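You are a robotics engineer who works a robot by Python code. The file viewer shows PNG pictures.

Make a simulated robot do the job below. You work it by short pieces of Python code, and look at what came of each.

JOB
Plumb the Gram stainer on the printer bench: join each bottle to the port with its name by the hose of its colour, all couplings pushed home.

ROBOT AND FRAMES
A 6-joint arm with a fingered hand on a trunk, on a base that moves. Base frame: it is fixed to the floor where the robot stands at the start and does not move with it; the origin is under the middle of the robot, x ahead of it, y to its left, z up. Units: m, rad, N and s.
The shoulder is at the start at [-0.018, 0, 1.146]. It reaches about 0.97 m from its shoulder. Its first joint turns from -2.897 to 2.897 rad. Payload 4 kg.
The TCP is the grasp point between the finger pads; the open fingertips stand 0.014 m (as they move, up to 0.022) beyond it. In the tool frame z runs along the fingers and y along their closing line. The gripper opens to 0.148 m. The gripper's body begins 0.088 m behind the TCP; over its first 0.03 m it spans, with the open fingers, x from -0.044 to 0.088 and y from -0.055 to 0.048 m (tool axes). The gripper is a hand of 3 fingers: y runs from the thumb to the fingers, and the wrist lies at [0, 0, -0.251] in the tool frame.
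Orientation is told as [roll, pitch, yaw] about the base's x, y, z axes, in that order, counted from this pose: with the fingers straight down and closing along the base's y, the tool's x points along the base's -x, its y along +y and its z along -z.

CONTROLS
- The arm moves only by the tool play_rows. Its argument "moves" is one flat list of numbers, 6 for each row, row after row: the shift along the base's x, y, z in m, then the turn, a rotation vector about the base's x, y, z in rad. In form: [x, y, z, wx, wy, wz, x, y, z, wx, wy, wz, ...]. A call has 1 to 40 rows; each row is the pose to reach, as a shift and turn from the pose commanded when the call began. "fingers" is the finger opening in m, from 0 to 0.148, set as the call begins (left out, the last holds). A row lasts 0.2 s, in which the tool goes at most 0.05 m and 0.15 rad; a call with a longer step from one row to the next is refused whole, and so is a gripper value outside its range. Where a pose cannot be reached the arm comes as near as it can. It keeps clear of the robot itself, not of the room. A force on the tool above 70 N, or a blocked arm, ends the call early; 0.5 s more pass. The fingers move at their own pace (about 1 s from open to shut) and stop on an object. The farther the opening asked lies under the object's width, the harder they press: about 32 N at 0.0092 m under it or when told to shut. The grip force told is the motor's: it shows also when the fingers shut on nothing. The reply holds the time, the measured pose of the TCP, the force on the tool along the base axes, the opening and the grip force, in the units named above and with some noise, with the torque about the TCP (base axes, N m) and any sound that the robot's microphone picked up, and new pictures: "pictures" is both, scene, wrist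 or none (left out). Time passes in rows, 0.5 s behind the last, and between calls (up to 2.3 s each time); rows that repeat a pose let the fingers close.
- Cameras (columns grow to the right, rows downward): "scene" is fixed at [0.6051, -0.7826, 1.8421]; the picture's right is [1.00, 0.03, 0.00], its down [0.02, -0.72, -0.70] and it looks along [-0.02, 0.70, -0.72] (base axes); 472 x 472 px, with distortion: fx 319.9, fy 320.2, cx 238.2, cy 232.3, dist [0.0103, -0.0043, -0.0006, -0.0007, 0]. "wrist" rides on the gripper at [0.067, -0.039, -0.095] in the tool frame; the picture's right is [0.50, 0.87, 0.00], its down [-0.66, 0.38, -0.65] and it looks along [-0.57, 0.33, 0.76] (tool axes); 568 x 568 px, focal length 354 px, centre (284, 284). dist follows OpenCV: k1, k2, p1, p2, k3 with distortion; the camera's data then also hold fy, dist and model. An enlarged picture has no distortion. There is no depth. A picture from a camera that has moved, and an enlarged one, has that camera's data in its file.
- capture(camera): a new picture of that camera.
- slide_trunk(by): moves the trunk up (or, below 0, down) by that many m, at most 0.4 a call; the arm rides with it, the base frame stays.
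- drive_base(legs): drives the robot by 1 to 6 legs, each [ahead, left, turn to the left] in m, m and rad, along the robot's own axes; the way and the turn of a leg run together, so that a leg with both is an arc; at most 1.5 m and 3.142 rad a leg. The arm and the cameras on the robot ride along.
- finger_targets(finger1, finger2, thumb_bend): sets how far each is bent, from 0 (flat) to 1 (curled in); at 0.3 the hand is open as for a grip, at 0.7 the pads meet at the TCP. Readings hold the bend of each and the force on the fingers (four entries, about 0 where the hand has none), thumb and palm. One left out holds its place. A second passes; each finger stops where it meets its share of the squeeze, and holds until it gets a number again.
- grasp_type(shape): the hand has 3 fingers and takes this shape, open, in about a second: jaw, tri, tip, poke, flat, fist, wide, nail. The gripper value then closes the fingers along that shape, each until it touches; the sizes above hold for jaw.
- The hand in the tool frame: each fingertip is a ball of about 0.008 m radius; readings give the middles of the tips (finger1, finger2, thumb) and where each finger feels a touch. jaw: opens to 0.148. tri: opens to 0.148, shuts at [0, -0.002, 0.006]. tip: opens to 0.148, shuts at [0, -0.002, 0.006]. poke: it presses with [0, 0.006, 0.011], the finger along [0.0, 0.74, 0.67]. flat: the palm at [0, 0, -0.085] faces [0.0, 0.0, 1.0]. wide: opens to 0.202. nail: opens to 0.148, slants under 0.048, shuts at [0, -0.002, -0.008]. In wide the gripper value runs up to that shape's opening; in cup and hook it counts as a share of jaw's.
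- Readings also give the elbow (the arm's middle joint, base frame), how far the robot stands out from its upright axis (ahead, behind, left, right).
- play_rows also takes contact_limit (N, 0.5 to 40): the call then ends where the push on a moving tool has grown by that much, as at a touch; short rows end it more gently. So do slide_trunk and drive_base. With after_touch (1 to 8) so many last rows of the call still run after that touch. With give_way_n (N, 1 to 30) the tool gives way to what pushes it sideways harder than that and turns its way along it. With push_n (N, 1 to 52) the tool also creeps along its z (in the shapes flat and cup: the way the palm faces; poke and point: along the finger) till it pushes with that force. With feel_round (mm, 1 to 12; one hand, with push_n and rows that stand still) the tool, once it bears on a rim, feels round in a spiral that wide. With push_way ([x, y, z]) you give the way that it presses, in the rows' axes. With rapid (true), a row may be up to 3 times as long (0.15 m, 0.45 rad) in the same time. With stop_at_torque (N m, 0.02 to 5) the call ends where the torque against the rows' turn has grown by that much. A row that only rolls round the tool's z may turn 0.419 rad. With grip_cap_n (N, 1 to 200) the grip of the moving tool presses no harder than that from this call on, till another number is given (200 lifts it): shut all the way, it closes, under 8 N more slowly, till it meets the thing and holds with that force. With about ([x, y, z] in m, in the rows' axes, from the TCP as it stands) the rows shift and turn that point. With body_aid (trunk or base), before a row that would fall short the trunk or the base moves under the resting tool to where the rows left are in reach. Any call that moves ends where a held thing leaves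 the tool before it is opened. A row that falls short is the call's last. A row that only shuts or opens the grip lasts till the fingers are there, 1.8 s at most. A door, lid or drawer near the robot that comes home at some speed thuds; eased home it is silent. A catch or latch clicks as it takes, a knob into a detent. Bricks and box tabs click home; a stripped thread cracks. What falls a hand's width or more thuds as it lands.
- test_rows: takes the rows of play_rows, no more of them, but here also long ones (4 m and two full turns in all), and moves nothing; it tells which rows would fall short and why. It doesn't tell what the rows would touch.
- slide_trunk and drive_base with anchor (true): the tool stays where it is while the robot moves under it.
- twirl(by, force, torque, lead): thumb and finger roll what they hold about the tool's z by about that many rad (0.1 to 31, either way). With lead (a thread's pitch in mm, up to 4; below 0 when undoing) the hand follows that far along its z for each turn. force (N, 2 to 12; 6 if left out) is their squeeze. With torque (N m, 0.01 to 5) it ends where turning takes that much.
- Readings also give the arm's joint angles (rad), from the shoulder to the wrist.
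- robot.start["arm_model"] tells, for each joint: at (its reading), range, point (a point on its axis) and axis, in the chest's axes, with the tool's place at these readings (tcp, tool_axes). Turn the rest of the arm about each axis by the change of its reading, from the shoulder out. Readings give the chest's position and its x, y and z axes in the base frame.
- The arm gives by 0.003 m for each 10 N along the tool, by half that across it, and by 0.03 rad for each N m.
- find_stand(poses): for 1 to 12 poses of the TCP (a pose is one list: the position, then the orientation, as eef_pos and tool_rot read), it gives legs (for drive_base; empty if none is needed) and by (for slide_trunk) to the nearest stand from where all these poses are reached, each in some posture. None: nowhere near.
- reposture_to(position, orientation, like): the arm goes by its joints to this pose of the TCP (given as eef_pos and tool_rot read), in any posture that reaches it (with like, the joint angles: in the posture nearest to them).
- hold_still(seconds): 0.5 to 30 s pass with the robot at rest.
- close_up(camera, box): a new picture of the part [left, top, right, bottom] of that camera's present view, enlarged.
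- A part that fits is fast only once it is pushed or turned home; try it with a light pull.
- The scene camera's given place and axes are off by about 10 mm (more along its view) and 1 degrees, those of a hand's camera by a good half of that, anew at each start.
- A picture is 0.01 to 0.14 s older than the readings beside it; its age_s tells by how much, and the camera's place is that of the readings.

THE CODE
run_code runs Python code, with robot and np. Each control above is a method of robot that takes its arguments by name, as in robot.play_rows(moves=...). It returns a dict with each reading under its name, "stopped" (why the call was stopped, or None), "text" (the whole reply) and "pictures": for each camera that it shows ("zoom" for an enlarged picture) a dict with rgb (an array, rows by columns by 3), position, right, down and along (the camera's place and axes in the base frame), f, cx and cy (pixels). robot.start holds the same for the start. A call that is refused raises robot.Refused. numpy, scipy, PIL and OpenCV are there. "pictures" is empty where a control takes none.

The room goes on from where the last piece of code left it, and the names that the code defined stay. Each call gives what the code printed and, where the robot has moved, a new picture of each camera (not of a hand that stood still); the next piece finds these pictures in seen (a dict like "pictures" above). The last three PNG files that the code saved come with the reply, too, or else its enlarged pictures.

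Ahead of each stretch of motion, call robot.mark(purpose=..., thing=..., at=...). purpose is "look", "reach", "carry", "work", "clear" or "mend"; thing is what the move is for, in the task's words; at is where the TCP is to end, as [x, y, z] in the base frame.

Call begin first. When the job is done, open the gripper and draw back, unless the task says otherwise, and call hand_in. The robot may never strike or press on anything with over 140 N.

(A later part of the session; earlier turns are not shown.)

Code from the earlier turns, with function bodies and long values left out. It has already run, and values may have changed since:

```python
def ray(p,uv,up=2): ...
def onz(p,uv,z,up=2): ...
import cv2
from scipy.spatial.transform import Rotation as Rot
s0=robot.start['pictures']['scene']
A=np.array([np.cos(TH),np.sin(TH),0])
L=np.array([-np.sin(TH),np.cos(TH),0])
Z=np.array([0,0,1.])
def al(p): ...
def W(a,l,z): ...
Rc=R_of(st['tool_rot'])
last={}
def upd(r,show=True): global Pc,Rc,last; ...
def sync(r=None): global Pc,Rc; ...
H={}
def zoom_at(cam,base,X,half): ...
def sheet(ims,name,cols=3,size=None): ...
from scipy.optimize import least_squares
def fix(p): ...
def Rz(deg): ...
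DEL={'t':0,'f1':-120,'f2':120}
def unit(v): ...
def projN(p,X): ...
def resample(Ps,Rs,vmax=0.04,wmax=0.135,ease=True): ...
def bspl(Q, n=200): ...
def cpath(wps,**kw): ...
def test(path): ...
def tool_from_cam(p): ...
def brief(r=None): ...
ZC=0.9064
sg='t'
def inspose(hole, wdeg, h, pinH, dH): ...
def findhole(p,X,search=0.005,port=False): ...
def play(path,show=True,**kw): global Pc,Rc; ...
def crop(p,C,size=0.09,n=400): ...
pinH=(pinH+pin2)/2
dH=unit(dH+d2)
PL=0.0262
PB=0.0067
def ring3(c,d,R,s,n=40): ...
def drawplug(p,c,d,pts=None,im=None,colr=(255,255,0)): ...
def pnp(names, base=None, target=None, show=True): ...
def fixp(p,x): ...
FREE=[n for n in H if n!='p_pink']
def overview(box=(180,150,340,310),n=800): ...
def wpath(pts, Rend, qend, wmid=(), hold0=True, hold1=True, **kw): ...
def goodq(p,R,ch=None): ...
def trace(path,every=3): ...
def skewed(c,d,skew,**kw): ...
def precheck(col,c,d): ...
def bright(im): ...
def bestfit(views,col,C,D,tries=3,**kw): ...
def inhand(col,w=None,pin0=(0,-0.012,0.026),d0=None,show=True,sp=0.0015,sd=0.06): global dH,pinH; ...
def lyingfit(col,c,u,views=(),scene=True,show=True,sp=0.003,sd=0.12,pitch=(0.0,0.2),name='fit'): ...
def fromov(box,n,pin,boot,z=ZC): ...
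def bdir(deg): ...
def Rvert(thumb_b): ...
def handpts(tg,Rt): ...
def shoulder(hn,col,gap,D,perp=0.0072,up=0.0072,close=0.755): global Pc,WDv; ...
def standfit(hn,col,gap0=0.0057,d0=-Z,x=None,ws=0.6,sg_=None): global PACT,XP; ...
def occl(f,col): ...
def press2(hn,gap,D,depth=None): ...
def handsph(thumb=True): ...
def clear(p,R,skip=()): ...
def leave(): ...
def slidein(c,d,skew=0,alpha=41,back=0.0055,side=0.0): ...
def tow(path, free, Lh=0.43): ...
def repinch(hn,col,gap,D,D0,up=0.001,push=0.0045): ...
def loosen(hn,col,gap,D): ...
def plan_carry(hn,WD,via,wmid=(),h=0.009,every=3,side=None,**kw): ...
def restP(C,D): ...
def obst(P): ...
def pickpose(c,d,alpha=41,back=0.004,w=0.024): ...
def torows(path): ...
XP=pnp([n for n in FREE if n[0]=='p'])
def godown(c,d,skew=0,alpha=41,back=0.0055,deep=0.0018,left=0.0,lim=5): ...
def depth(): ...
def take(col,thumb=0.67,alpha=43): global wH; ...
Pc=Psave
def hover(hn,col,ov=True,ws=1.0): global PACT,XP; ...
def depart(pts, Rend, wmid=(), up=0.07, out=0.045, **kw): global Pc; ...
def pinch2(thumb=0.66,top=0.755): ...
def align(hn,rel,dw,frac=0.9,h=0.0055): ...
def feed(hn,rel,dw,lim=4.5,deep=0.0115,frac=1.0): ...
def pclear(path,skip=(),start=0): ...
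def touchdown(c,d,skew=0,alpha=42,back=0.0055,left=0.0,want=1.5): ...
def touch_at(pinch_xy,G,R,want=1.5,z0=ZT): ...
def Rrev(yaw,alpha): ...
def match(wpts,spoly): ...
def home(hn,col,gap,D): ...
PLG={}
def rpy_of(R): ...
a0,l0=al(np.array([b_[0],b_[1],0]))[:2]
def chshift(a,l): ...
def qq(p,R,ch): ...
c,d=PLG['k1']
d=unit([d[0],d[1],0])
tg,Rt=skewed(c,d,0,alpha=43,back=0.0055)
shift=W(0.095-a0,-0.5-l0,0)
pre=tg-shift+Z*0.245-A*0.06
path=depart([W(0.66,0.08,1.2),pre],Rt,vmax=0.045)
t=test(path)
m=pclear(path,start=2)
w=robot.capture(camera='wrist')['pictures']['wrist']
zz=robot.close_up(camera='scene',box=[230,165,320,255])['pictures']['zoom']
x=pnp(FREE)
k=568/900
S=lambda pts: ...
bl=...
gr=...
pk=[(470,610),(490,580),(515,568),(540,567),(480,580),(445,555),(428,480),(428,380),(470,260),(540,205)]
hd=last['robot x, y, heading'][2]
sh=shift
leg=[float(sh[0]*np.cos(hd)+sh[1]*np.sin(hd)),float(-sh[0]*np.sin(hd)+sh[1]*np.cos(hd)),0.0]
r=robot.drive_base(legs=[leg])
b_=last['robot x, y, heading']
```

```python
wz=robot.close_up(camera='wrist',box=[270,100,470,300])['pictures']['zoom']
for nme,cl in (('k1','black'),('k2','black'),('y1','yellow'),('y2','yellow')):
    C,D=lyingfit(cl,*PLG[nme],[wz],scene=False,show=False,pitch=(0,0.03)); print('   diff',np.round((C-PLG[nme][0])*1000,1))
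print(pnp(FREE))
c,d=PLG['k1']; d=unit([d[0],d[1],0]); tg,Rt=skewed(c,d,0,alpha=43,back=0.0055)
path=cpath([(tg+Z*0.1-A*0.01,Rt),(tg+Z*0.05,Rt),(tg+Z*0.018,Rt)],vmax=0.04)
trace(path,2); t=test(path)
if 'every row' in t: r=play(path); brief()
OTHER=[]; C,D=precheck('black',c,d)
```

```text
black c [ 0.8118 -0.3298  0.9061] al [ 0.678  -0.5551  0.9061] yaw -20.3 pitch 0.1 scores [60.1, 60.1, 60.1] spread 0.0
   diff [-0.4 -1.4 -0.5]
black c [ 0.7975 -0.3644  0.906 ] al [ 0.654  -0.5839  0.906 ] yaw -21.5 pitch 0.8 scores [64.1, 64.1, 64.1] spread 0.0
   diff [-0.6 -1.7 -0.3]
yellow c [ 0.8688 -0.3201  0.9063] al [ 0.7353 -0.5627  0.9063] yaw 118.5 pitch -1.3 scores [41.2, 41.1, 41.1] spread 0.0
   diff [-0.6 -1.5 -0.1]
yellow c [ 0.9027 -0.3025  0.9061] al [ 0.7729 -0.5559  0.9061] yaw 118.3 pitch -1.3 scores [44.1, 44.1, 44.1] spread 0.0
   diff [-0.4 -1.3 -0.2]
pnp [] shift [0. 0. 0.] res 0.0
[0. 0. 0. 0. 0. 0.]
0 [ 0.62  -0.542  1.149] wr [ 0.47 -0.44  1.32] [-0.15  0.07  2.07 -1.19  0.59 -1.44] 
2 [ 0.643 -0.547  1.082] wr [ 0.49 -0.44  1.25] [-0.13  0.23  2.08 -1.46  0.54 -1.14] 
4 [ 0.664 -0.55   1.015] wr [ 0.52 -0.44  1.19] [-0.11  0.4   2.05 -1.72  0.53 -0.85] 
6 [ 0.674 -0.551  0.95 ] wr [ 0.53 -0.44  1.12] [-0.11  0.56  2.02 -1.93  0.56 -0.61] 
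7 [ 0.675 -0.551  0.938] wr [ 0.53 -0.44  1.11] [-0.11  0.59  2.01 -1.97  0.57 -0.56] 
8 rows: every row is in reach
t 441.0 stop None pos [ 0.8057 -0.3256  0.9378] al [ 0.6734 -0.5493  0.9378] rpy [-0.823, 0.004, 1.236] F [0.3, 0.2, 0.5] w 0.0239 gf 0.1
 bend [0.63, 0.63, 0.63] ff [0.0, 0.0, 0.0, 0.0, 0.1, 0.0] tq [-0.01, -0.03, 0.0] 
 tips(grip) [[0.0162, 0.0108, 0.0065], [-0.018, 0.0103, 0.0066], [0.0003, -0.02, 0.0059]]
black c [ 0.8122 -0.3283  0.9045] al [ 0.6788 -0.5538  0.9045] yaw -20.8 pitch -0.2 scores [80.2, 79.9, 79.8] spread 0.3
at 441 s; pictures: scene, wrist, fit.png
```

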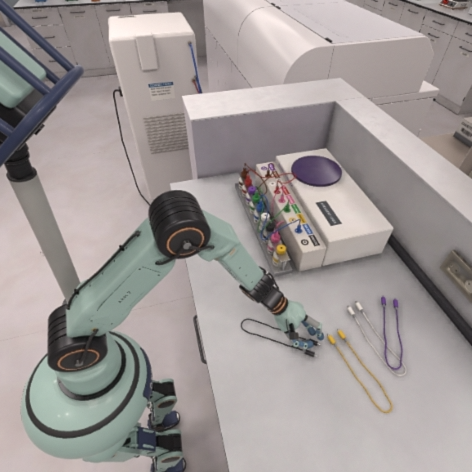

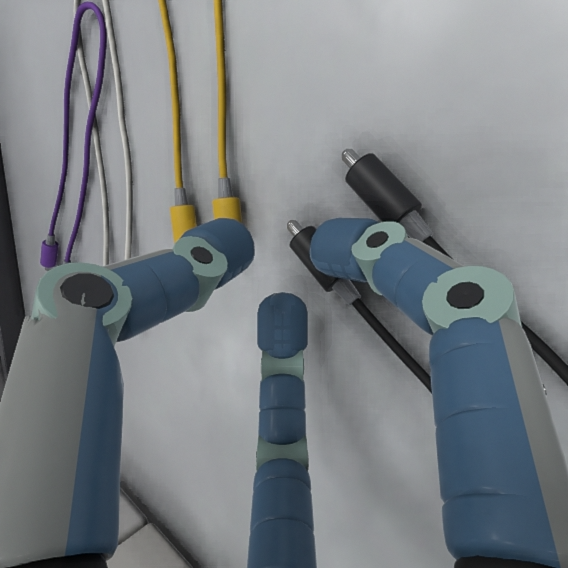

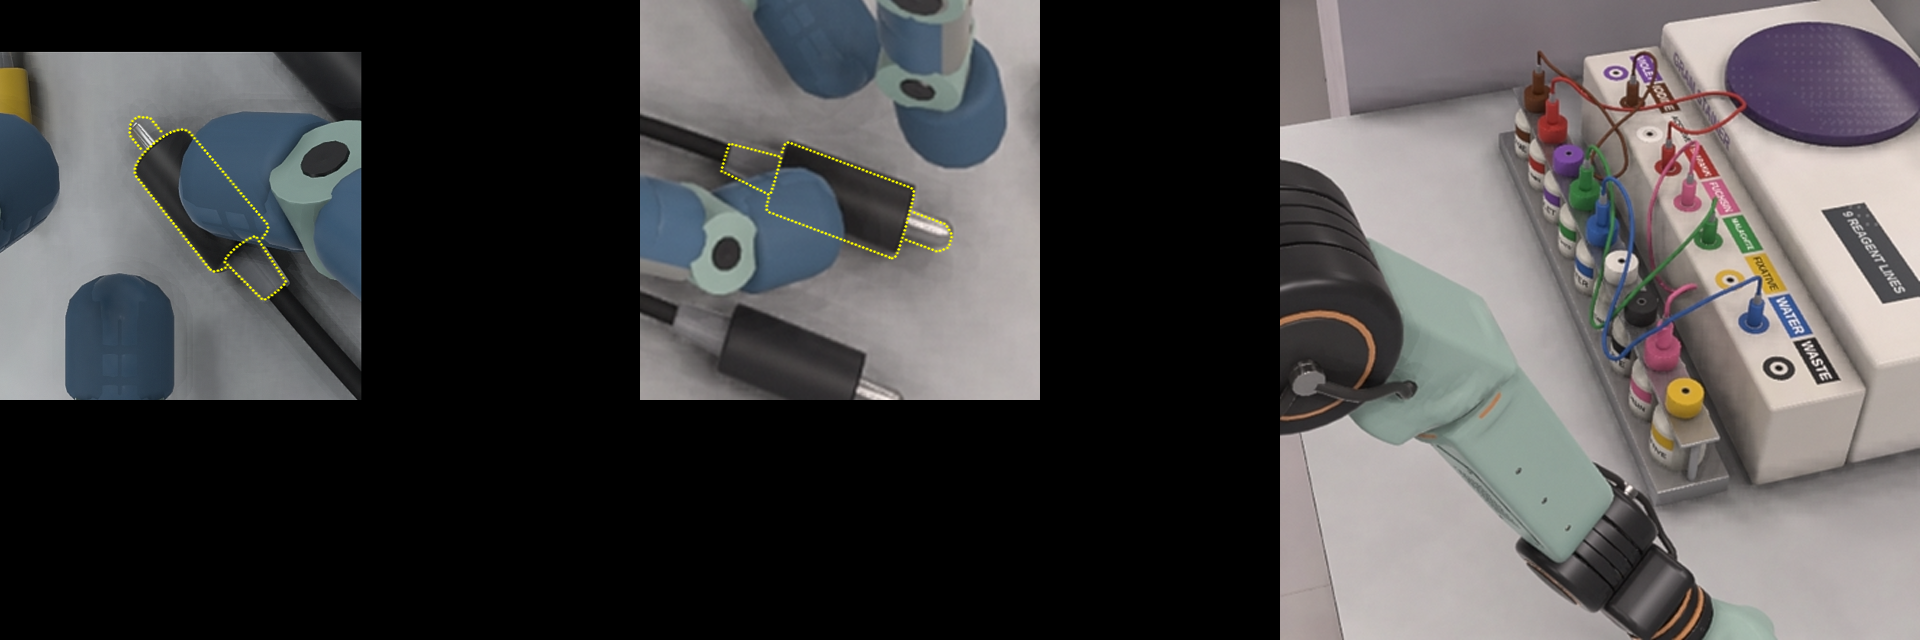

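```python
c=np.array([C[0],C[1]-0.0004,ZC]); d=unit([D[0],D[1],0])
ok=touchdown(c,d,0,43); print(ok); brief()
if ok: ok=take('black',thumb=0.665,alpha=43)
```

```text
cmd-cam [ 2.3 -0.9  1.7] cmd-eef [ 1.6 -1.1  0.3]
down by [  2.3  -1.1 -20.3]
t 442.9 stop stopped in row 5: the force on the tool changed by as much as was asked; the commanded pose now lies on the row's line, as far along as the tool got pos [ 0.8094 -0.3264  0.9206] al [ 0.6767 -0.5511  0.9206] rpy [-0.823, 0.004, 1.215] F [0.0, 1.7, 1.7] w 0.0251 gf 0.0
 ff [1.1, 0.8, 0.0, 0.0, 0.0, 0.1] left [ 0.2 -1.4 -2.8]
 preload [2.0, 2.9] [0.4, 0.1, 4.8]
 preload [3.0, 1.7] [-1.4, -0.5, 4.5]
True
 bend [0.64, 0.64, 0.63] ff [3.0, 1.7, 0.0, 0.1, 0.1, 0.0] tq [0.05, 0.04, -0.04] 
 tips(grip) [[0.0165, 0.0104, 0.0066], [-0.0166, 0.0101, 0.006], [0.0003, -0.02, 0.0059]]
 touch(grip) [[0.0148, 0.0141, 0.0135], [-0.0171, 0.0163, 0.0123], None]
step 1 [2.5, 2.5] [0.0129, -0.0125]
t 446.4 stop None pos [ 0.8095 -0.3267  0.9201] al [ 0.6767 -0.5515  0.9201] rpy [-0.822, 0.003, 1.214] F [0.0, 0.7, -0.1] w 0.0072 gf 6.6
 bend [0.67, 0.67, 0.66] ff [6.3, 6.5, 0.0, 0.0, 0.0, 0.1] tq [-0.01, 0.0, -0.01] 
 tips(grip) [[0.0124, 0.0032, 0.0065], [-0.012, 0.0031, 0.0071], [-0.0003, -0.0153, 0.0052]]
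 touch(grip) [[0.0074, 0.0042, 0.0075], [-0.0066, 0.0037, 0.0077], None]
  ['mean force: [-0.26, 0.13, 0.08]']
in hand: pin [ 0.0005 -0.0126  0.0262] d [ 0.0203 -0.7027  0.7112] alpha 44.7 scores [45.0, 45.0, 45.0] spread 0.0
tips above the axis (mm) [2.6 2.3] from the rear [8. 8.]
at 446 s; pictures: scene, wrist, fit.png
```

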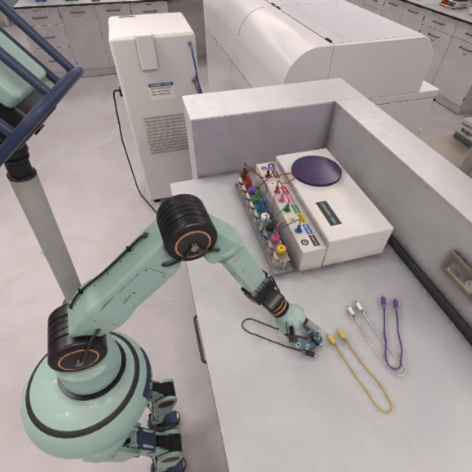

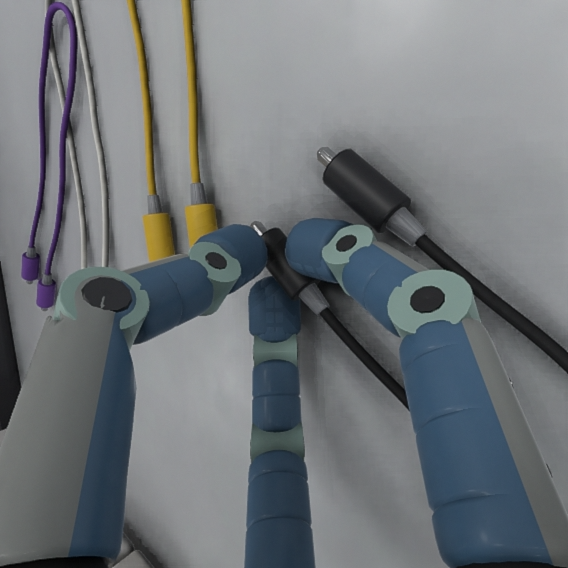

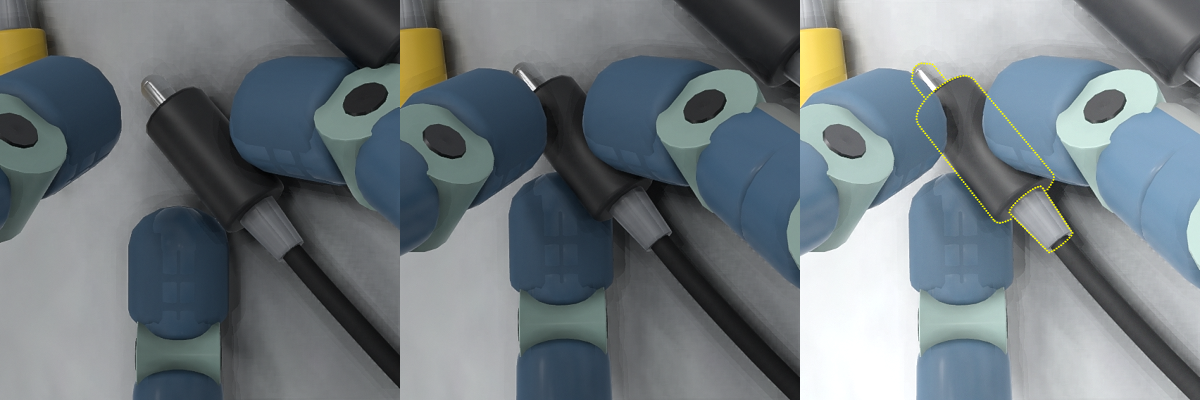

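```python
hn='b_black'; col='black'; WD=-33
tg,Rt,path=plan_carry(hn,WD,[W(0.60,-0.52,1.08),W(0.47,-0.40,1.29),W(0.50,-0.27,1.26),W(0.66,-0.17,1.16)],h=0.005,side=-L*0.023+A*0.003,vmax=0.04)
t=test(path); m=pclear(path,start=1)
c2,d2=PLG['k2']; tw=tow(path,c2-d2*0.025); print([np.round(al(f),3).tolist() for f in tw][::3], np.round(al(tw[-1]),3))
for p,R in path[-9:]: print(np.round(al(p),3),clear(p,R,skip=('b_black_cap',))[:2])
sheet([overview(n=200)],'fit',1)
```

```text
goal [-0.81  0.84  1.15 -0.96  1.15  1.82]
0 [ 0.677 -0.551  0.925] wr [ 0.53 -0.44  1.1 ] [-0.12  0.63  1.99 -1.95  0.6  -0.55] 
3 [ 0.65  -0.54   1.014] wr [ 0.49 -0.43  1.17] [-0.15  0.39  2.14 -1.94  0.61 -0.49] 
6 [ 0.585 -0.502  1.107] wr [ 0.4  -0.41  1.25] [-0.26  0.06  2.36 -1.9   0.63 -0.39] 
9 [ 0.527 -0.452  1.198] wr [ 0.31 -0.4   1.31] [-0.43 -0.27  2.51 -1.85  0.66 -0.29] 
12 [ 0.484 -0.375  1.272] wr [ 0.25 -0.37  1.36] [-0.69 -0.48  2.52 -1.78  0.7  -0.12] 
15 [ 0.519 -0.271  1.249] wr [ 0.29 -0.28  1.35] [-0.85 -0.19  2.3  -1.65  0.77  0.19] 
18 [ 0.602 -0.206  1.196] wr [ 0.38 -0.18  1.32] [-0.83  0.19  1.96 -1.54  0.83  0.47] 
21 [ 0.657 -0.17   1.149] wr [ 0.45 -0.12  1.28] [-0.81  0.45  1.67 -1.42  0.9   0.75] 
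24 [ 0.672 -0.156  1.109] wr [ 0.48 -0.09  1.25] [-0.81  0.59  1.51 -1.29  0.97  1.04] 
27 [ 0.676 -0.152  1.078] wr [ 0.5  -0.07  1.23] [-0.81  0.69  1.39 -1.17  1.04  1.33] 
30 [ 0.676 -0.152  1.062] wr [ 0.51 -0.06  1.23] [-0.8   0.74  1.29 -1.07  1.09  1.6 ] 
33 [ 0.676 -0.152  1.046] wr [ 0.53 -0.05  1.22] [-0.79  0.78  1.22 -0.97  1.12  1.83] 
35 [ 0.673 -0.129  1.038] wr [ 0.53 -0.03  1.22] [-0.81  0.84  1.15 -0.96  1.15  1.82] 
36 rows: every row is in reach
least room [((6, 'b_pink', [-0.02, 0.01, 0.01]), 33), ((8, 'b_black_cap', [0.0, -0.02, 0.01]), 34), ((8, 'b_black_cap', [0.0, -0.02, 0.01]), 35)]
[[0.636, -0.567, 0.907], [0.636, -0.567, 0.907], [0.636, -0.567, 0.907], [0.636, -0.567, 0.907], [0.566, -0.479, 0.907], [0.542, -0.43, 0.907], [0.543, -0.424, 0.907], [0.548, -0.411, 0.907], [0.548, -0.411, 0.907], [0.548, -0.411, 0.907], [0.548, -0.411, 0.907], [0.548, -0.411, 0.907]] [ 0.548 -0.411  0.907]
[ 0.676 -0.152  1.078] [(27, 'b_pink', [0.0, -0.02, 0.01]), (52, 'b_pink_cap', [0.0, -0.02, 0.01])]
[ 0.676 -0.152  1.072] [(25, 'b_pink', [0.0, -0.02, 0.01]), (47, 'b_pink_cap', [0.0, -0.02, 0.01])]
[ 0.676 -0.152  1.067] [(24, 'b_pink', [0.0, -0.02, 0.01]), (42, 'b_pink_cap', [0.0, -0.02, 0.01])]
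[ 0.676 -0.152  1.062] [(23, 'b_pink', [-0.02, 0.01, 0.01]), (39, 'b_pink_cap', [0.0, -0.02, 0.01])]
[ 0.676 -0.152  1.057] [(18, 'b_pink', [-0.02, 0.01, 0.01]), (36, 'b_pink_cap', [0.0, -0.02, 0.01])]
[ 0.676 -0.152  1.053] [(13, 'b_pink', [-0.02, 0.01, 0.01]), (34, 'b_pink_cap', [0.0, -0.02, 0.01])]
[ 0.676 -0.152  1.046] [(6, 'b_pink', [-0.02, 0.01, 0.01]), (30, 'b_pink_cap', [0.0, -0.02, 0.01])]
[ 0.675 -0.143  1.038] [(11, 'b_pink', [-0.02, 0.01, 0.0]), (27, 'plate', [0.0, -0.03, -0.0])]
[ 0.673 -0.129  1.038] [(24, 'b_pink', [-0.03, 0.02, -0.0]), (26, 'b_white_cap', [0.0, -0.03, -0.0])]
at 446 s; pictures: scene, wrist, fit.png
```

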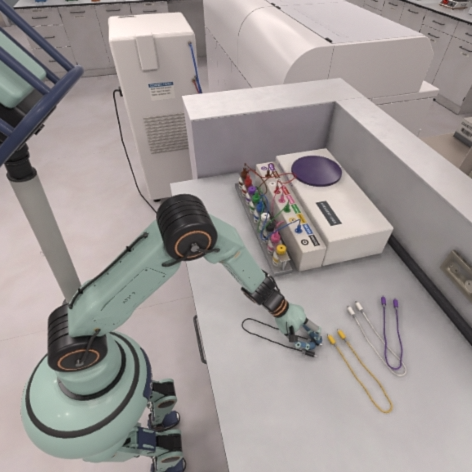

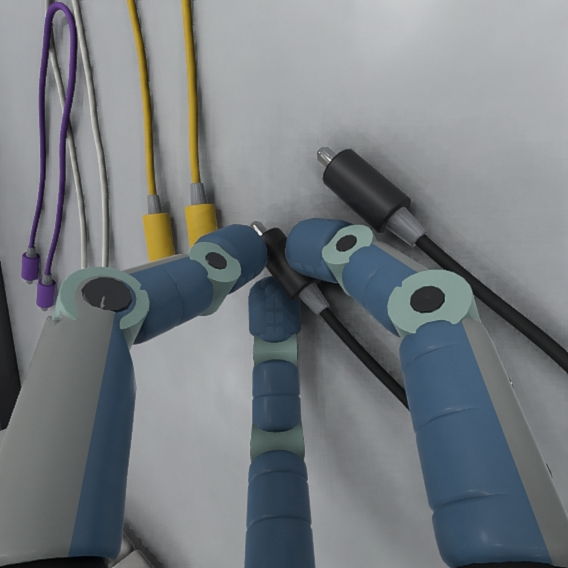

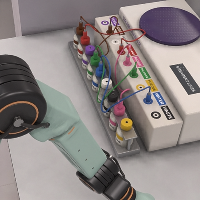

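```python
def carry2(hn,WD,via,tail,h=0.005,vmax=0.04,vt=0.014,wmid=(),every=3,top=0.075):
    # tail: offsets from the hover pose, the first one is reached from above
    global Pc,Rc
    tg,Rt=inspose(H[hn],WD,h,pinH,dH); p1=tg+np.array([tail[0][0],tail[0][1],top]); qe=goodq(p1,Rt)
    pa=[(Pc+Z*0.004,Rc)]+wpath([Pc+Z*0.06]+list(via)+[p1+Z*0.04,p1],Rt,qe,wmid=wmid,vmax=vmax)
    B=bspl([p1]+[tg+np.array(o) for o in tail]+[tg],80); pb=resample(B,[Rt]*len(B),vmax=vt,ease=False)
    pb=pb[:-1]+[(0.3*pb[-2][0]+0.7*tg,Rt),(tg,Rt)] if len(pb)>1 else pb
    path=pa[:-1]+pb; trace(path,every); return tg,Rt,path
so=-L*0.022+A*0.003
tg,Rt,path=carry2(hn,WD,[W(0.62,-0.52,1.08),W(0.52,-0.41,1.30),W(0.55,-0.26,1.26)],[so+Z*0.03,so+Z*0.001,so*0.9-Z*0.001,L*0.007,L*0.004],h=0.005,wmid=[(-1.5,0.8,0.9)])
t=test(path); m=pclear(path,start=1,skip=('b_black_cap',))
tw=tow(path,c2-d2*0.025); print(np.round(al(tw[-1]),3),len(path))
for p,R in path[-12:]: print(np.round(al(p),3),clear(p,R,skip=('b_black_cap',))[:1])
sheet([overview(n=200)],'fit',1)
```

```text
0 [ 0.677 -0.551  0.925] wr [ 0.53 -0.44  1.1 ] [-0.12  0.63  1.99 -1.95  0.6  -0.55] 
3 [ 0.659 -0.541  1.01 ] wr [ 0.5  -0.43  1.17] [-0.15  0.42  2.11 -1.91  0.62 -0.37] 
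6 [ 0.626 -0.52   1.073] wr [ 0.46 -0.41  1.22] [-0.23  0.23  2.21 -1.81  0.67 -0.06] 
9 [ 0.596 -0.492  1.134] wr [ 0.41 -0.39  1.27] [-0.32  0.05  2.28 -1.71  0.71  0.23] 
12 [ 0.565 -0.459  1.201] wr [ 0.36 -0.37  1.32] [-0.44 -0.14  2.32 -1.62  0.75  0.5 ] 
15 [ 0.54  -0.417  1.257] wr [ 0.33 -0.35  1.37] [-0.58 -0.27  2.31 -1.52  0.81  0.75] 
18 [ 0.532 -0.358  1.283] wr [ 0.32 -0.3   1.4 ] [-0.74 -0.25  2.2  -1.37  0.89  1.04] 
21 [ 0.555 -0.278  1.258] wr [ 0.36 -0.21  1.4 ] [-0.84 -0.    1.94 -1.19  1.02  1.34] 
24 [ 0.615 -0.203  1.204] wr [ 0.45 -0.12  1.37] [-0.83  0.35  1.54 -1.02  1.14  1.57] 
27 [ 0.674 -0.152  1.126] wr [ 0.53 -0.06  1.3 ] [-0.8   0.69  1.16 -0.93  1.21  1.7 ] 
30 [ 0.676 -0.151  1.072] wr [ 0.53 -0.05  1.25] [-0.79  0.75  1.2  -0.95  1.15  1.78] 
33 [ 0.675 -0.144  1.037] wr [ 0.53 -0.05  1.22] [-0.8   0.81  1.2  -0.97  1.12  1.83] 
36 [ 0.673 -0.129  1.038] wr [ 0.53 -0.03  1.22] [-0.81  0.84  1.15 -0.96  1.15  1.82] 
37 rows: every row is in reach
least room [((7, 'b_pink', [-0.02, 0.01, 0.01]), 32), ((10, 'b_pink', [-0.02, 0.01, 0.0]), 33), ((17, 'b_pink', [-0.02, 0.01, 0.01]), 31)]
[ 0.551 -0.297  0.907] 37
[ 0.639 -0.182  1.181] [(123, 'b_pink', [0.0, -0.02, 0.01])]
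[ 0.661 -0.164  1.155] [(94, 'b_pink', [0.0, -0.02, 0.01])]
[ 0.674 -0.152  1.126] [(70, 'b_pink', [0.0, -0.02, 0.01])]
[ 0.676 -0.151  1.099] [(49, 'b_pink', [0.0, -0.02, 0.01])]
[ 0.676 -0.151  1.086] [(40, 'b_pink', [0.0, -0.02, 0.01])]
[ 0.676 -0.151  1.072] [(30, 'b_pink', [-0.02, 0.01, 0.01])]
[ 0.676 -0.151  1.059] [(17, 'b_pink', [-0.02, 0.01, 0.01])]
[ 0.676 -0.151  1.046] [(7, 'b_pink', [-0.02, 0.01, 0.01])]
[ 0.675 -0.144  1.037] [(10, 'b_pink', [-0.02, 0.01, 0.0])]
[ 0.674 -0.131  1.037] [(22, 'b_pink', [-0.03, 0.02, -0.0])]
[ 0.673 -0.13   1.038] [(24, 'b_pink', [-0.03, 0.02, -0.0])]
[ 0.673 -0.129  1.038] [(24, 'b_pink', [-0.03, 0.02, -0.0])]
at 446 s; pictures: scene, wrist, fit.png
```

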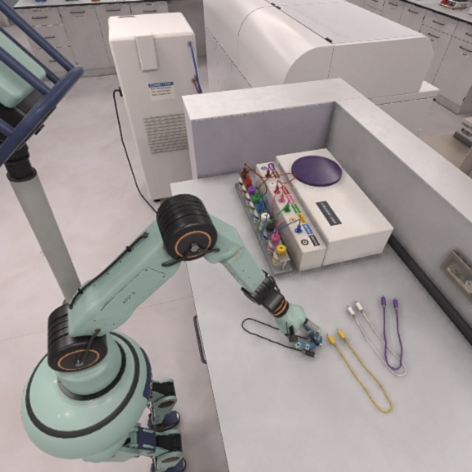

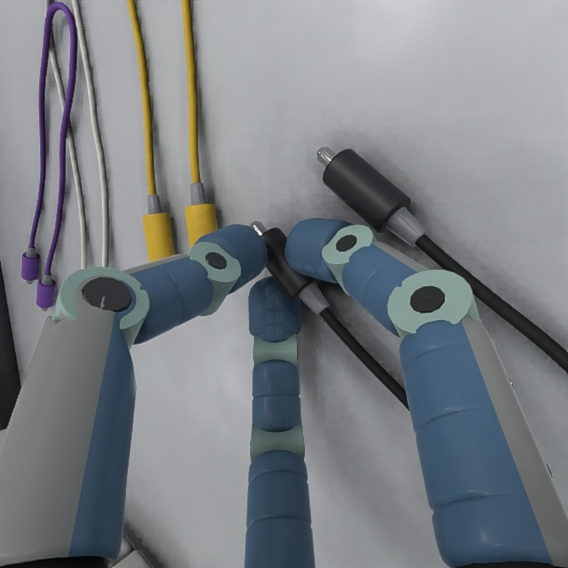

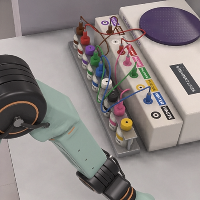

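```python
tg,Rt,path=carry2(hn,WD,[W(0.60,-0.52,1.06),W(0.48,-0.42,1.22),W(0.52,-0.25,1.19)],[so+Z*0.03,so,so-Z*0.001,so*0.5-Z*0.001,L*0.009,L*0.009],h=0.005,wmid=[(-1.5,0.8,0.9)],vt=0.011,every=6)
t=test(path); m=pclear(path,start=1,skip=('b_black_cap',))
tw=tow(path,c2-d2*0.025); print(np.round(al(tw[-1]),3),len(path))
for p,R in path[-9:]: print(np.round(al(p),3),clear(p,R,skip=('b_black_cap',))[:1])
if 'every row' in t and m>=4 and len(path)<=44:
    robot.mark(purpose='carry',thing='black plug to the waste bottle',at=tg.tolist())
    if len(path)>40: r=play(path[:len(path)-12]); r=play(path[len(path)-12:])
    else: r=play(path)
    brief(); OTHER=['green','blue','pink']; rel,dw=hover(hn,col); depth()
```

```text
0 [ 0.677 -0.551  0.925] wr [ 0.53 -0.44  1.1 ] [-0.12  0.63  1.99 -1.95  0.6  -0.55] 
6 [ 0.606 -0.518  1.057] wr [ 0.44 -0.41  1.21] [-0.24  0.23  2.26 -1.8   0.67 -0.04] 
12 [ 0.525 -0.456  1.16 ] wr [ 0.33 -0.37  1.3 ] [-0.49 -0.15  2.44 -1.6   0.76  0.56] 
18 [ 0.503 -0.322  1.203] wr [ 0.31 -0.26  1.35] [-0.84 -0.12  2.25 -1.3   0.94  1.17] 
24 [ 0.624 -0.184  1.164] wr [ 0.47 -0.09  1.34] [-0.84  0.47  1.46 -0.99  1.16  1.61] 
30 [ 0.676 -0.151  1.071] wr [ 0.53 -0.05  1.25] [-0.79  0.76  1.2  -0.95  1.15  1.78] 
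36 [ 0.673 -0.121  1.038] wr [ 0.53 -0.02  1.22] [-0.82  0.85  1.11 -0.95  1.17  1.81] 
38 [ 0.673 -0.129  1.038] wr [ 0.53 -0.03  1.22] [-0.81  0.84  1.15 -0.96  1.15  1.82] 
39 rows: every row is in reach
least room [((4, 'b_pink', [-0.02, 0.01, 0.01]), 33), ((10, 'b_pink', [-0.02, 0.01, 0.01]), 32), ((11, 'b_pink', [-0.02, 0.01, 0.0]), 34)]
[ 0.59  -0.437  0.907] 39
[ 0.676 -0.151  1.071] [(28, 'b_pink', [-0.02, 0.01, 0.01])]
[ 0.676 -0.151  1.06 ] [(18, 'b_pink', [-0.02, 0.01, 0.01])]
[ 0.676 -0.151  1.05 ] [(10, 'b_pink', [-0.02, 0.01, 0.01])]
[ 0.676 -0.151  1.039] [(4, 'b_pink', [-0.02, 0.01, 0.01])]
[ 0.675 -0.142  1.037] [(11, 'b_pink', [-0.02, 0.01, 0.0])]
[ 0.674 -0.132  1.037] [(21, 'b_pink', [-0.03, 0.02, -0.0])]
[ 0.673 -0.121  1.038] [(21, 'b_white_cap', [0.0, -0.03, 0.0])]
[ 0.673 -0.127  1.038] [(25, 'b_white_cap', [0.0, -0.03, -0.0])]
[ 0.673 -0.129  1.038] [(24, 'b_pink', [-0.03, 0.02, -0.0])]
t 454.5 stop None pos [0.6809 0.0743 1.035 ] al [ 0.6724 -0.1304  1.035 ] rpy [0.781, -0.012, -1.847] F [0.4, 0.6, 0.1] w 0.0069 gf 5.3
 bend [0.67, 0.67, 0.66] ff [5.9, 5.9, 0.1, 0.0, 0.0, 0.0] tq [0.01, -0.01, 0.01] 
 tips(grip) [[0.0124, 0.0032, 0.0065], [-0.0123, 0.0046, 0.0081], [-0.0003, -0.0153, 0.0052]]
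 touch(grip) [[0.0073, 0.0037, 0.0087], [-0.0073, 0.0054, 0.0087], None]
in hand: pin [-0.0006 -0.0121  0.0266] d [-0.0161 -0.7211  0.6927] alpha 46.2 scores [46.6, 46.6, 46.6] spread 0.0
pnp [] shift [0. 0. 0.] res 0.0
wrist only: pin-hole mm [-0.9 -0.8  3.7] lean [1.8 1.1] actual-cmd [-1.3  0.1 -4. ]
both views: pin-hole mm [-0.2 -1.9  3.3] lean [1.7 1.6] [67.9, 67.8]
tips above the axis (mm) [3.9 1.8] from the rear [7.7 8.2]
at 454 s; pictures: scene, wrist, fit.png
```

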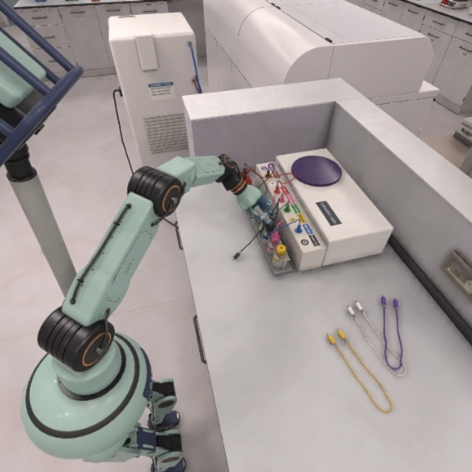

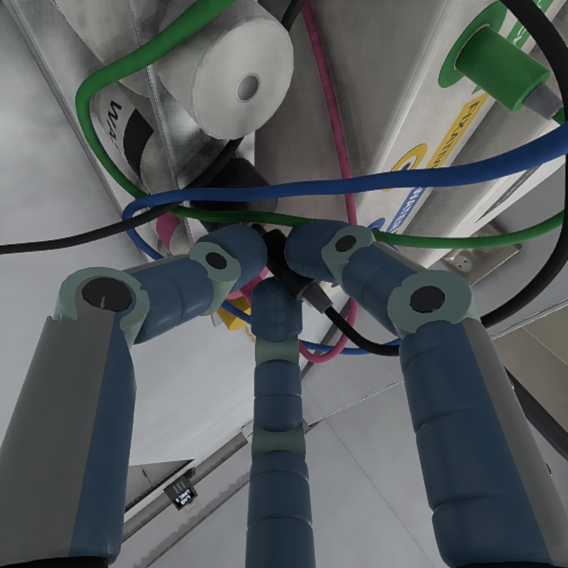

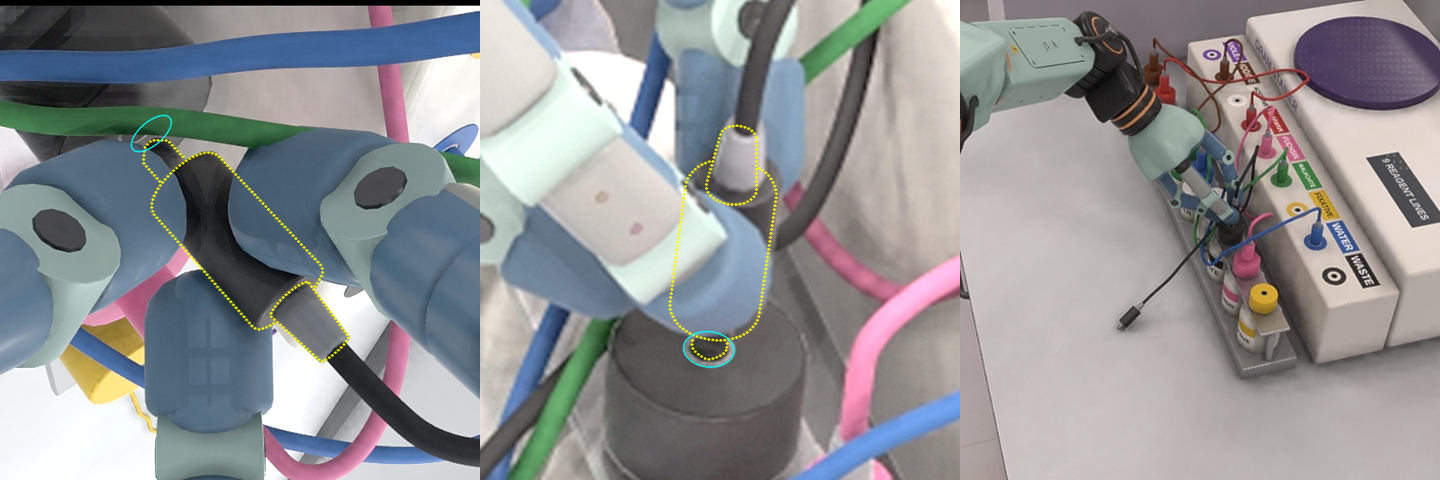

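```python
wz=robot.close_up(camera='wrist',box=[190,50,310,270])['pictures']['zoom']; print(wz['rgb'].shape)
im=bright(wz['rgb']).copy()
for n in ('b_white','b_black'):
    cv2.polylines(im,[np.round((projN(fix(wz),ring3(H[n],Z,0.004,0))-0.5)*16).astype(np.int32)],True,(0,255,255),1,cv2.LINE_AA,4)
zz=robot.close_up(camera='scene',box=[228,185,298,265])['pictures']['zoom']
sheet([cv2.resize(im,None,fx=900/im.shape[0],fy=900/im.shape[0],interpolation=cv2.INTER_CUBIC),cv2.resize(bright(zz['rgb']),None,fx=900/zz['rgb'].shape[0],fy=900/zz['rgb'].shape[0],interpolation=cv2.INTER_CUBIC)],'fit',2)
```

```text
(568, 568, 3)
at 454 s; pictures: fit.png
```

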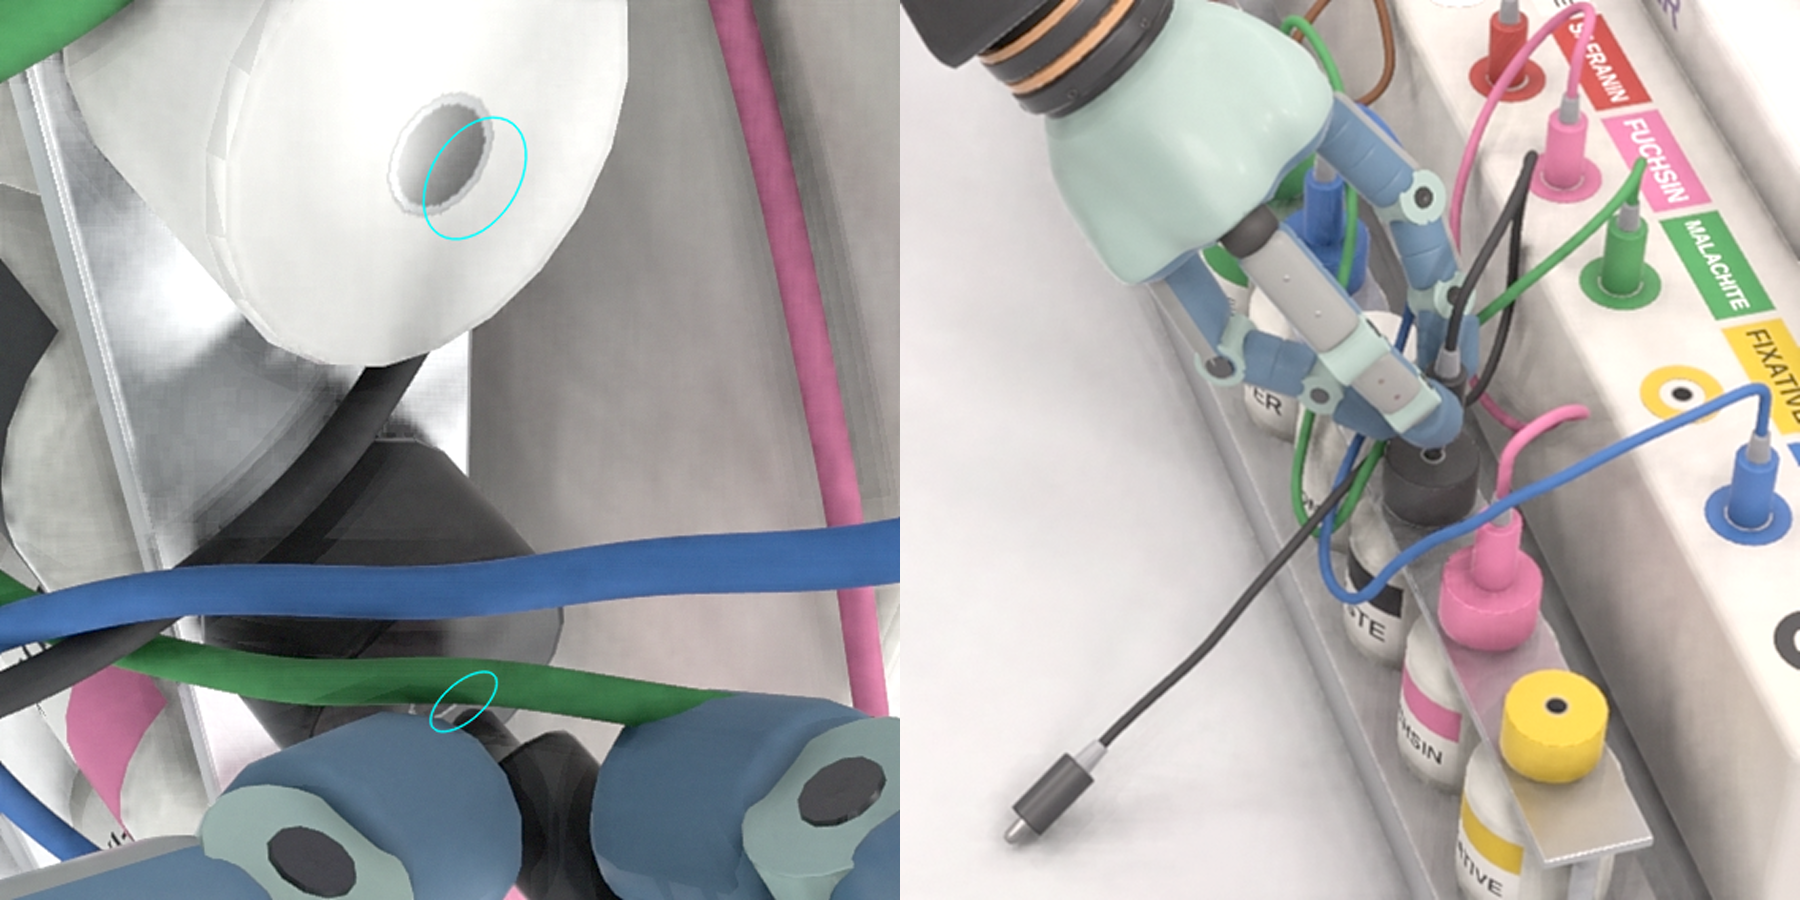

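```python
MAN=[]
def pnp(names,base=None,target=None,show=True):
    base=base or robot.capture(camera='wrist')['pictures']['wrist']; fb=fix(base); obs=[]
    for n in names:
        if n in [m[0] for m in MAN]: continue
        dist=(H[n]-fb['position'])@fb['along']
        if dist<0.03 or dist>0.3: continue
        uv=projN(fb,H[n]); mg=0.006/dist*354
        if not(mg<uv[0]<568-mg and mg<uv[1]<568-mg): continue
        p=zoom_at('wrist',fb,H[n],int(min(140,max(48,0.016/dist*354)))); Y,uv,sc,im=findhole(p,H[n],0.004,n[0]=='p')
        if sc>(15 if n[0]=='p' else 8.5): obs.append((n,fix(p),uv,dist,sc,Y))
    for n,p,uv in MAN: obs.append((n,fix(p),uv,0,99,onz(fix(p),uv,H[n][2],1)))
    def res(x):
        o=[(x[:3]-X0)/0.0014,x[3:]/0.001]; Rr=Rot.from_rotvec(x[3:]).as_matrix()
        for n,f,uv,dist,sc,Y in obs:
            r0,r1=ray(f,uv,1); o.append(np.cross(H[n]-r0-x[:3],Rr@r1)/(0.00015 if n==target else 0.0003))
        return np.concatenate(o)
    s=least_squares(res,np.r_[X0,0,0,0],x_scale=0.001,loss='soft_l1'); x=s.x
    if show: print('pnp',[(o[0],round(o[4]),np.round((o[5]-H[o[0]])[:2]*1000,1).tolist()) for o in obs],'shift',np.round(x[:3]*1000,1),'res %.1f'%np.abs(s.fun).max())
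    return x
X0=np.array([0.0005,0.0014,0.0003])
MAN=[('b_white',wz,(441*568/900,153*568/900))]
rel,dw=hover(hn,col); print(last['eef_pos'],tool_from_cam(wz)[0],Pc)
```

```text
in hand: pin [-0.0006 -0.0121  0.0266] d [-0.0186 -0.719   0.6947] alpha 46.0 scores [46.9, 46.8, 46.8] spread 0.0
pnp [('b_white', 99, [-3.4, 1.9])] shift [ 1.1 -0.3  2.4] res 1.5
wrist only: pin-hole mm [ 0.2 -1.1  6.2] lean [1.7 1.3] actual-cmd [-0.3 -0.2 -1.6]
both views: pin-hole mm [ 0.6 -1.7  6. ] lean [1.9 1.1] [82.0, 82.0]
[0.6809, 0.0743, 1.035] [0.6795 0.076  1.0338] [0.6809 0.0758 1.0378]
at 454 s; pictures: fit.png
```

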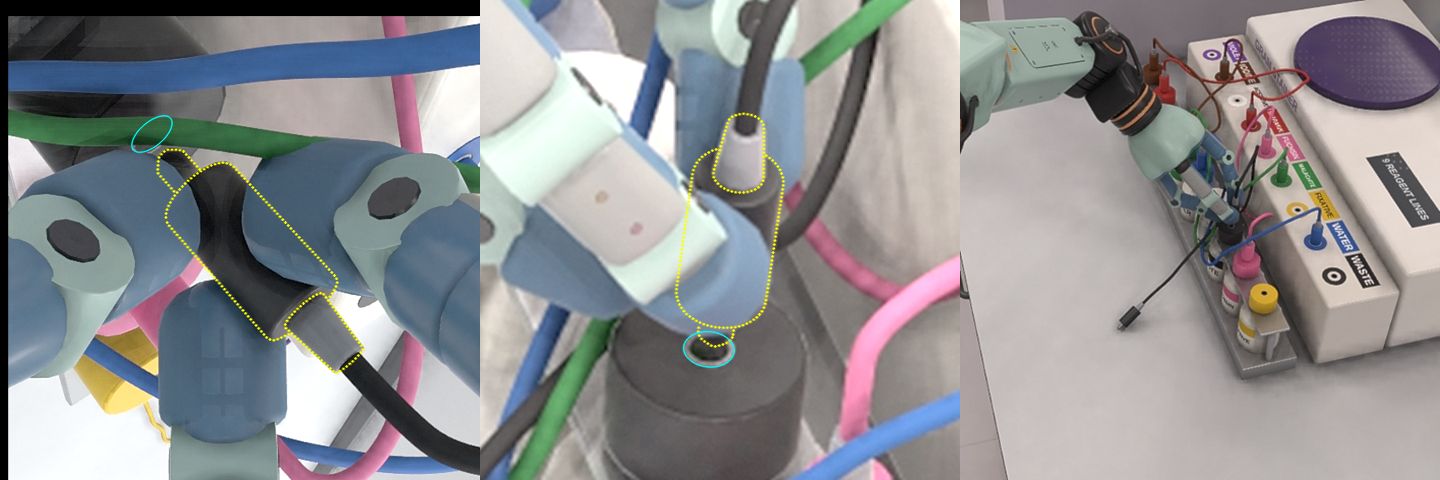

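```python
def hover(hn,col,ov=True,ws=1.0,n=480,size=0.075):
    global PACT,XP
    X=H[hn]; wz=robot.close_up(camera='wrist',box=[190,170,390,370])['pictures']['zoom']
    inhand(col,w=wz,pin0=pinH,d0=dH,show=False,sp=0.001)
    x=pnp(FREE,target=hn); XP=x; sz=zoom_at('scene',fix(s0),X+Z*0.025,20)
    fw,fs_=fixp(wz,x),fix(sz); Pt,Rt_=tool_from_cam(wz); PACT=Pt+x[:3]; G=Rot.from_rotvec(x[3:]).as_matrix()@Rt_@Rz(-DEL[sg])
    pin=PACT+G@pinH; D0=G@dH; C0=pin-D0*(PL/2+PB); e=unit(C0-fw['position'])
    print('wrist only: pin-hole mm',np.round((pin-X)*1000,1),'lean',np.round(np.degrees(-D0[:2]),1),'actual-cmd',np.round((PACT-Pc)*1000,1))
    def pr(C,D):
        v=C-C0; t=v@e; return 0.5*(t/0.002)**2+0.5*(np.linalg.norm(v-t[:,None]*e,axis=1)/0.001)**2+0.5*(np.linalg.norm(D-D0,axis=1)/0.04)**2
    C,D,sc,spread=bestfit([fw,fs_],col,C0,D0,wts=[1,ws],sp=0.0015,sd=0.03,prior=pr,tries=3)
    pin=C+D*(PL/2+PB); print('both views: pin-hole mm',np.round((pin-X)*1000,1),'lean',np.round(np.degrees(-D[:2]),1),sc)
    ims=[]
    for f in (fw,fs_):
        q=crop(f,X+Z*0.024,size,n); q['rgb']=bright(q['rgb']); im=drawplug(q,C,D)
        cv2.polylines(im,[np.round((projN(q,ring3(X,Z,0.004,0))-0.5)*16).astype(np.int32)],True,(0,255,255),1,cv2.LINE_AA,4); ims.append(im)
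    sheet(ims+([overview(n=n)] if ov else []),'fit',3 if ov else 2); return pin-X,D
rel,dw=hover(hn,col,ov=False,ws=1.5,n=850,size=0.06)
```

```text
in hand: pin [-0.0005 -0.0121  0.0266] d [-0.0188 -0.7185  0.6952] alpha 45.9 scores [47.4, 47.4, 47.4] spread 0.0
pnp [('b_white', 99, [-3.4, 1.9])] shift [ 1.1 -0.3  2.4] res 1.5
wrist only: pin-hole mm [ 0.1 -1.1  6.2] lean [1.7 1.3] actual-cmd [-0.3 -0.2 -1.6]
both views: pin-hole mm [ 0.7 -1.7  6. ] lean [1.9 1. ] [101.4, 101.4, 101.4]
at 454 s; pictures: fit.png
```

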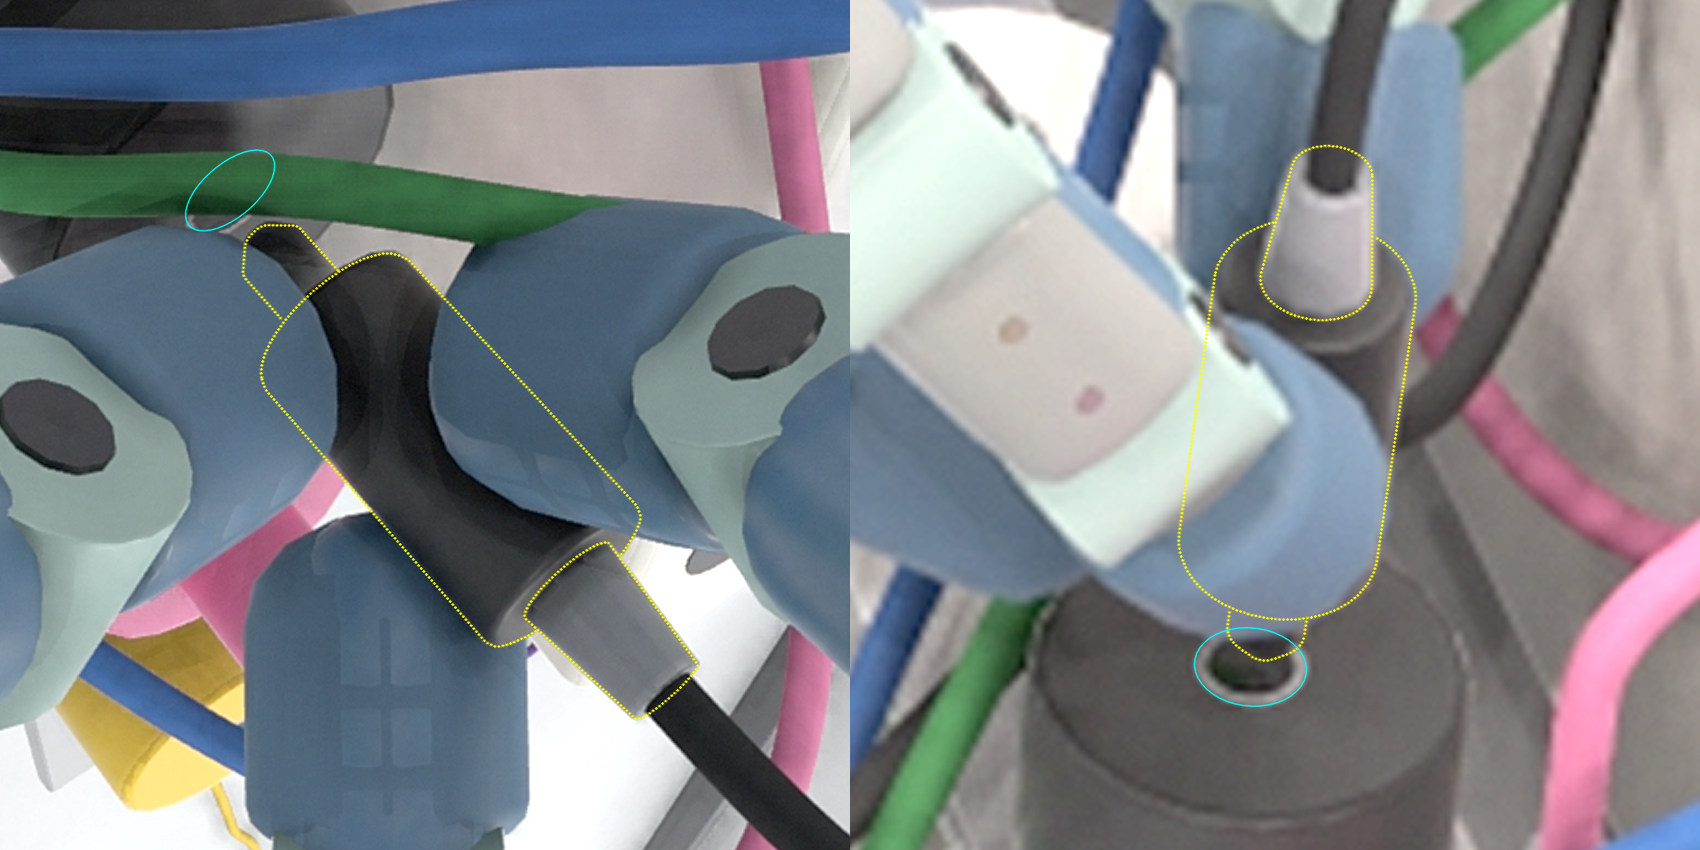

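```python
def pnp(names,base=None,target=None,show=True):
    base=base or robot.capture(camera='wrist')['pictures']['wrist']; fb=fix(base); obs=[]
    for n in names:
        if n in [m[0] for m in MAN]: continue
        dist=(H[n]-fb['position'])@fb['along']
        if dist<0.03 or dist>0.3: continue
        uv=projN(fb,H[n]); mg=0.006/dist*354
        if not(mg<uv[0]<568-mg and mg<uv[1]<568-mg): continue
        p=zoom_at('wrist',fb,H[n],int(min(140,max(48,0.02/dist*354)))); Y,uv,sc,im=findhole(p,H[n]-X0,0.0048,n[0]=='p')
        if sc>(15 if n[0]=='p' else 8.5 if n!='b_white' else 6): obs.append((n,fix(p),uv,dist,sc,onz(fix(p),uv,H[n][2],1)))
    for n,p,uv in MAN: obs.append((n,fix(p),uv,0,99,onz(fix(p),uv,H[n][2],1)))
    def res(x):
        o=[(x[:3]-X0)/0.0012,x[3:]/0.001]; Rr=Rot.from_rotvec(x[3:]).as_matrix()
        for n,f,uv,dist,sc,Y in obs:
            r0,r1=ray(f,uv,1); o.append(np.cross(H[n]-r0-x[:3],Rr@r1)/(0.00015 if n==target else 0.0003))
        return np.concatenate(o)
    s=least_squares(res,np.r_[X0,0,0,0],x_scale=0.001,loss='soft_l1'); x=s.x
    if show: print('pnp',[(o[0],round(o[4]),np.round((o[5]-H[o[0]])[:2]*1000,1).tolist()) for o in obs],'shift',np.round(x[:3]*1000,1),'res %.1f'%np.abs(s.fun).max())
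    return x
MAN=[]; X0=np.array([0.0012,-0.0005,0.002])
robot.mark(purpose='work',thing='black plug into the waste bottle',at=(Pc-Z*0.008).tolist())
r=align(hn,rel,dw,h=0.005); rel,dw=hover(hn,col,ov=False,ws=1.5,n=700,size=0.06)
```

```text
in hand: pin [-0.0005 -0.0122  0.0264] d [-0.0179 -0.7243  0.6893] alpha 46.4 scores [42.3, 42.3, 42.2] spread 0.0
pnp [] shift [ 1.2 -0.5  2. ] res 0.0
wrist only: pin-hole mm [ 2.2 -2.1  6.9] lean [0.7 0.6] actual-cmd [ 2.8 -2.7  0.1]
both views: pin-hole mm [ 0.4 -1.6  4.7] lean [0.2 3. ] [71.9, 71.9, 71.8]
at 455 s; pictures: scene, wrist, fit.png
```

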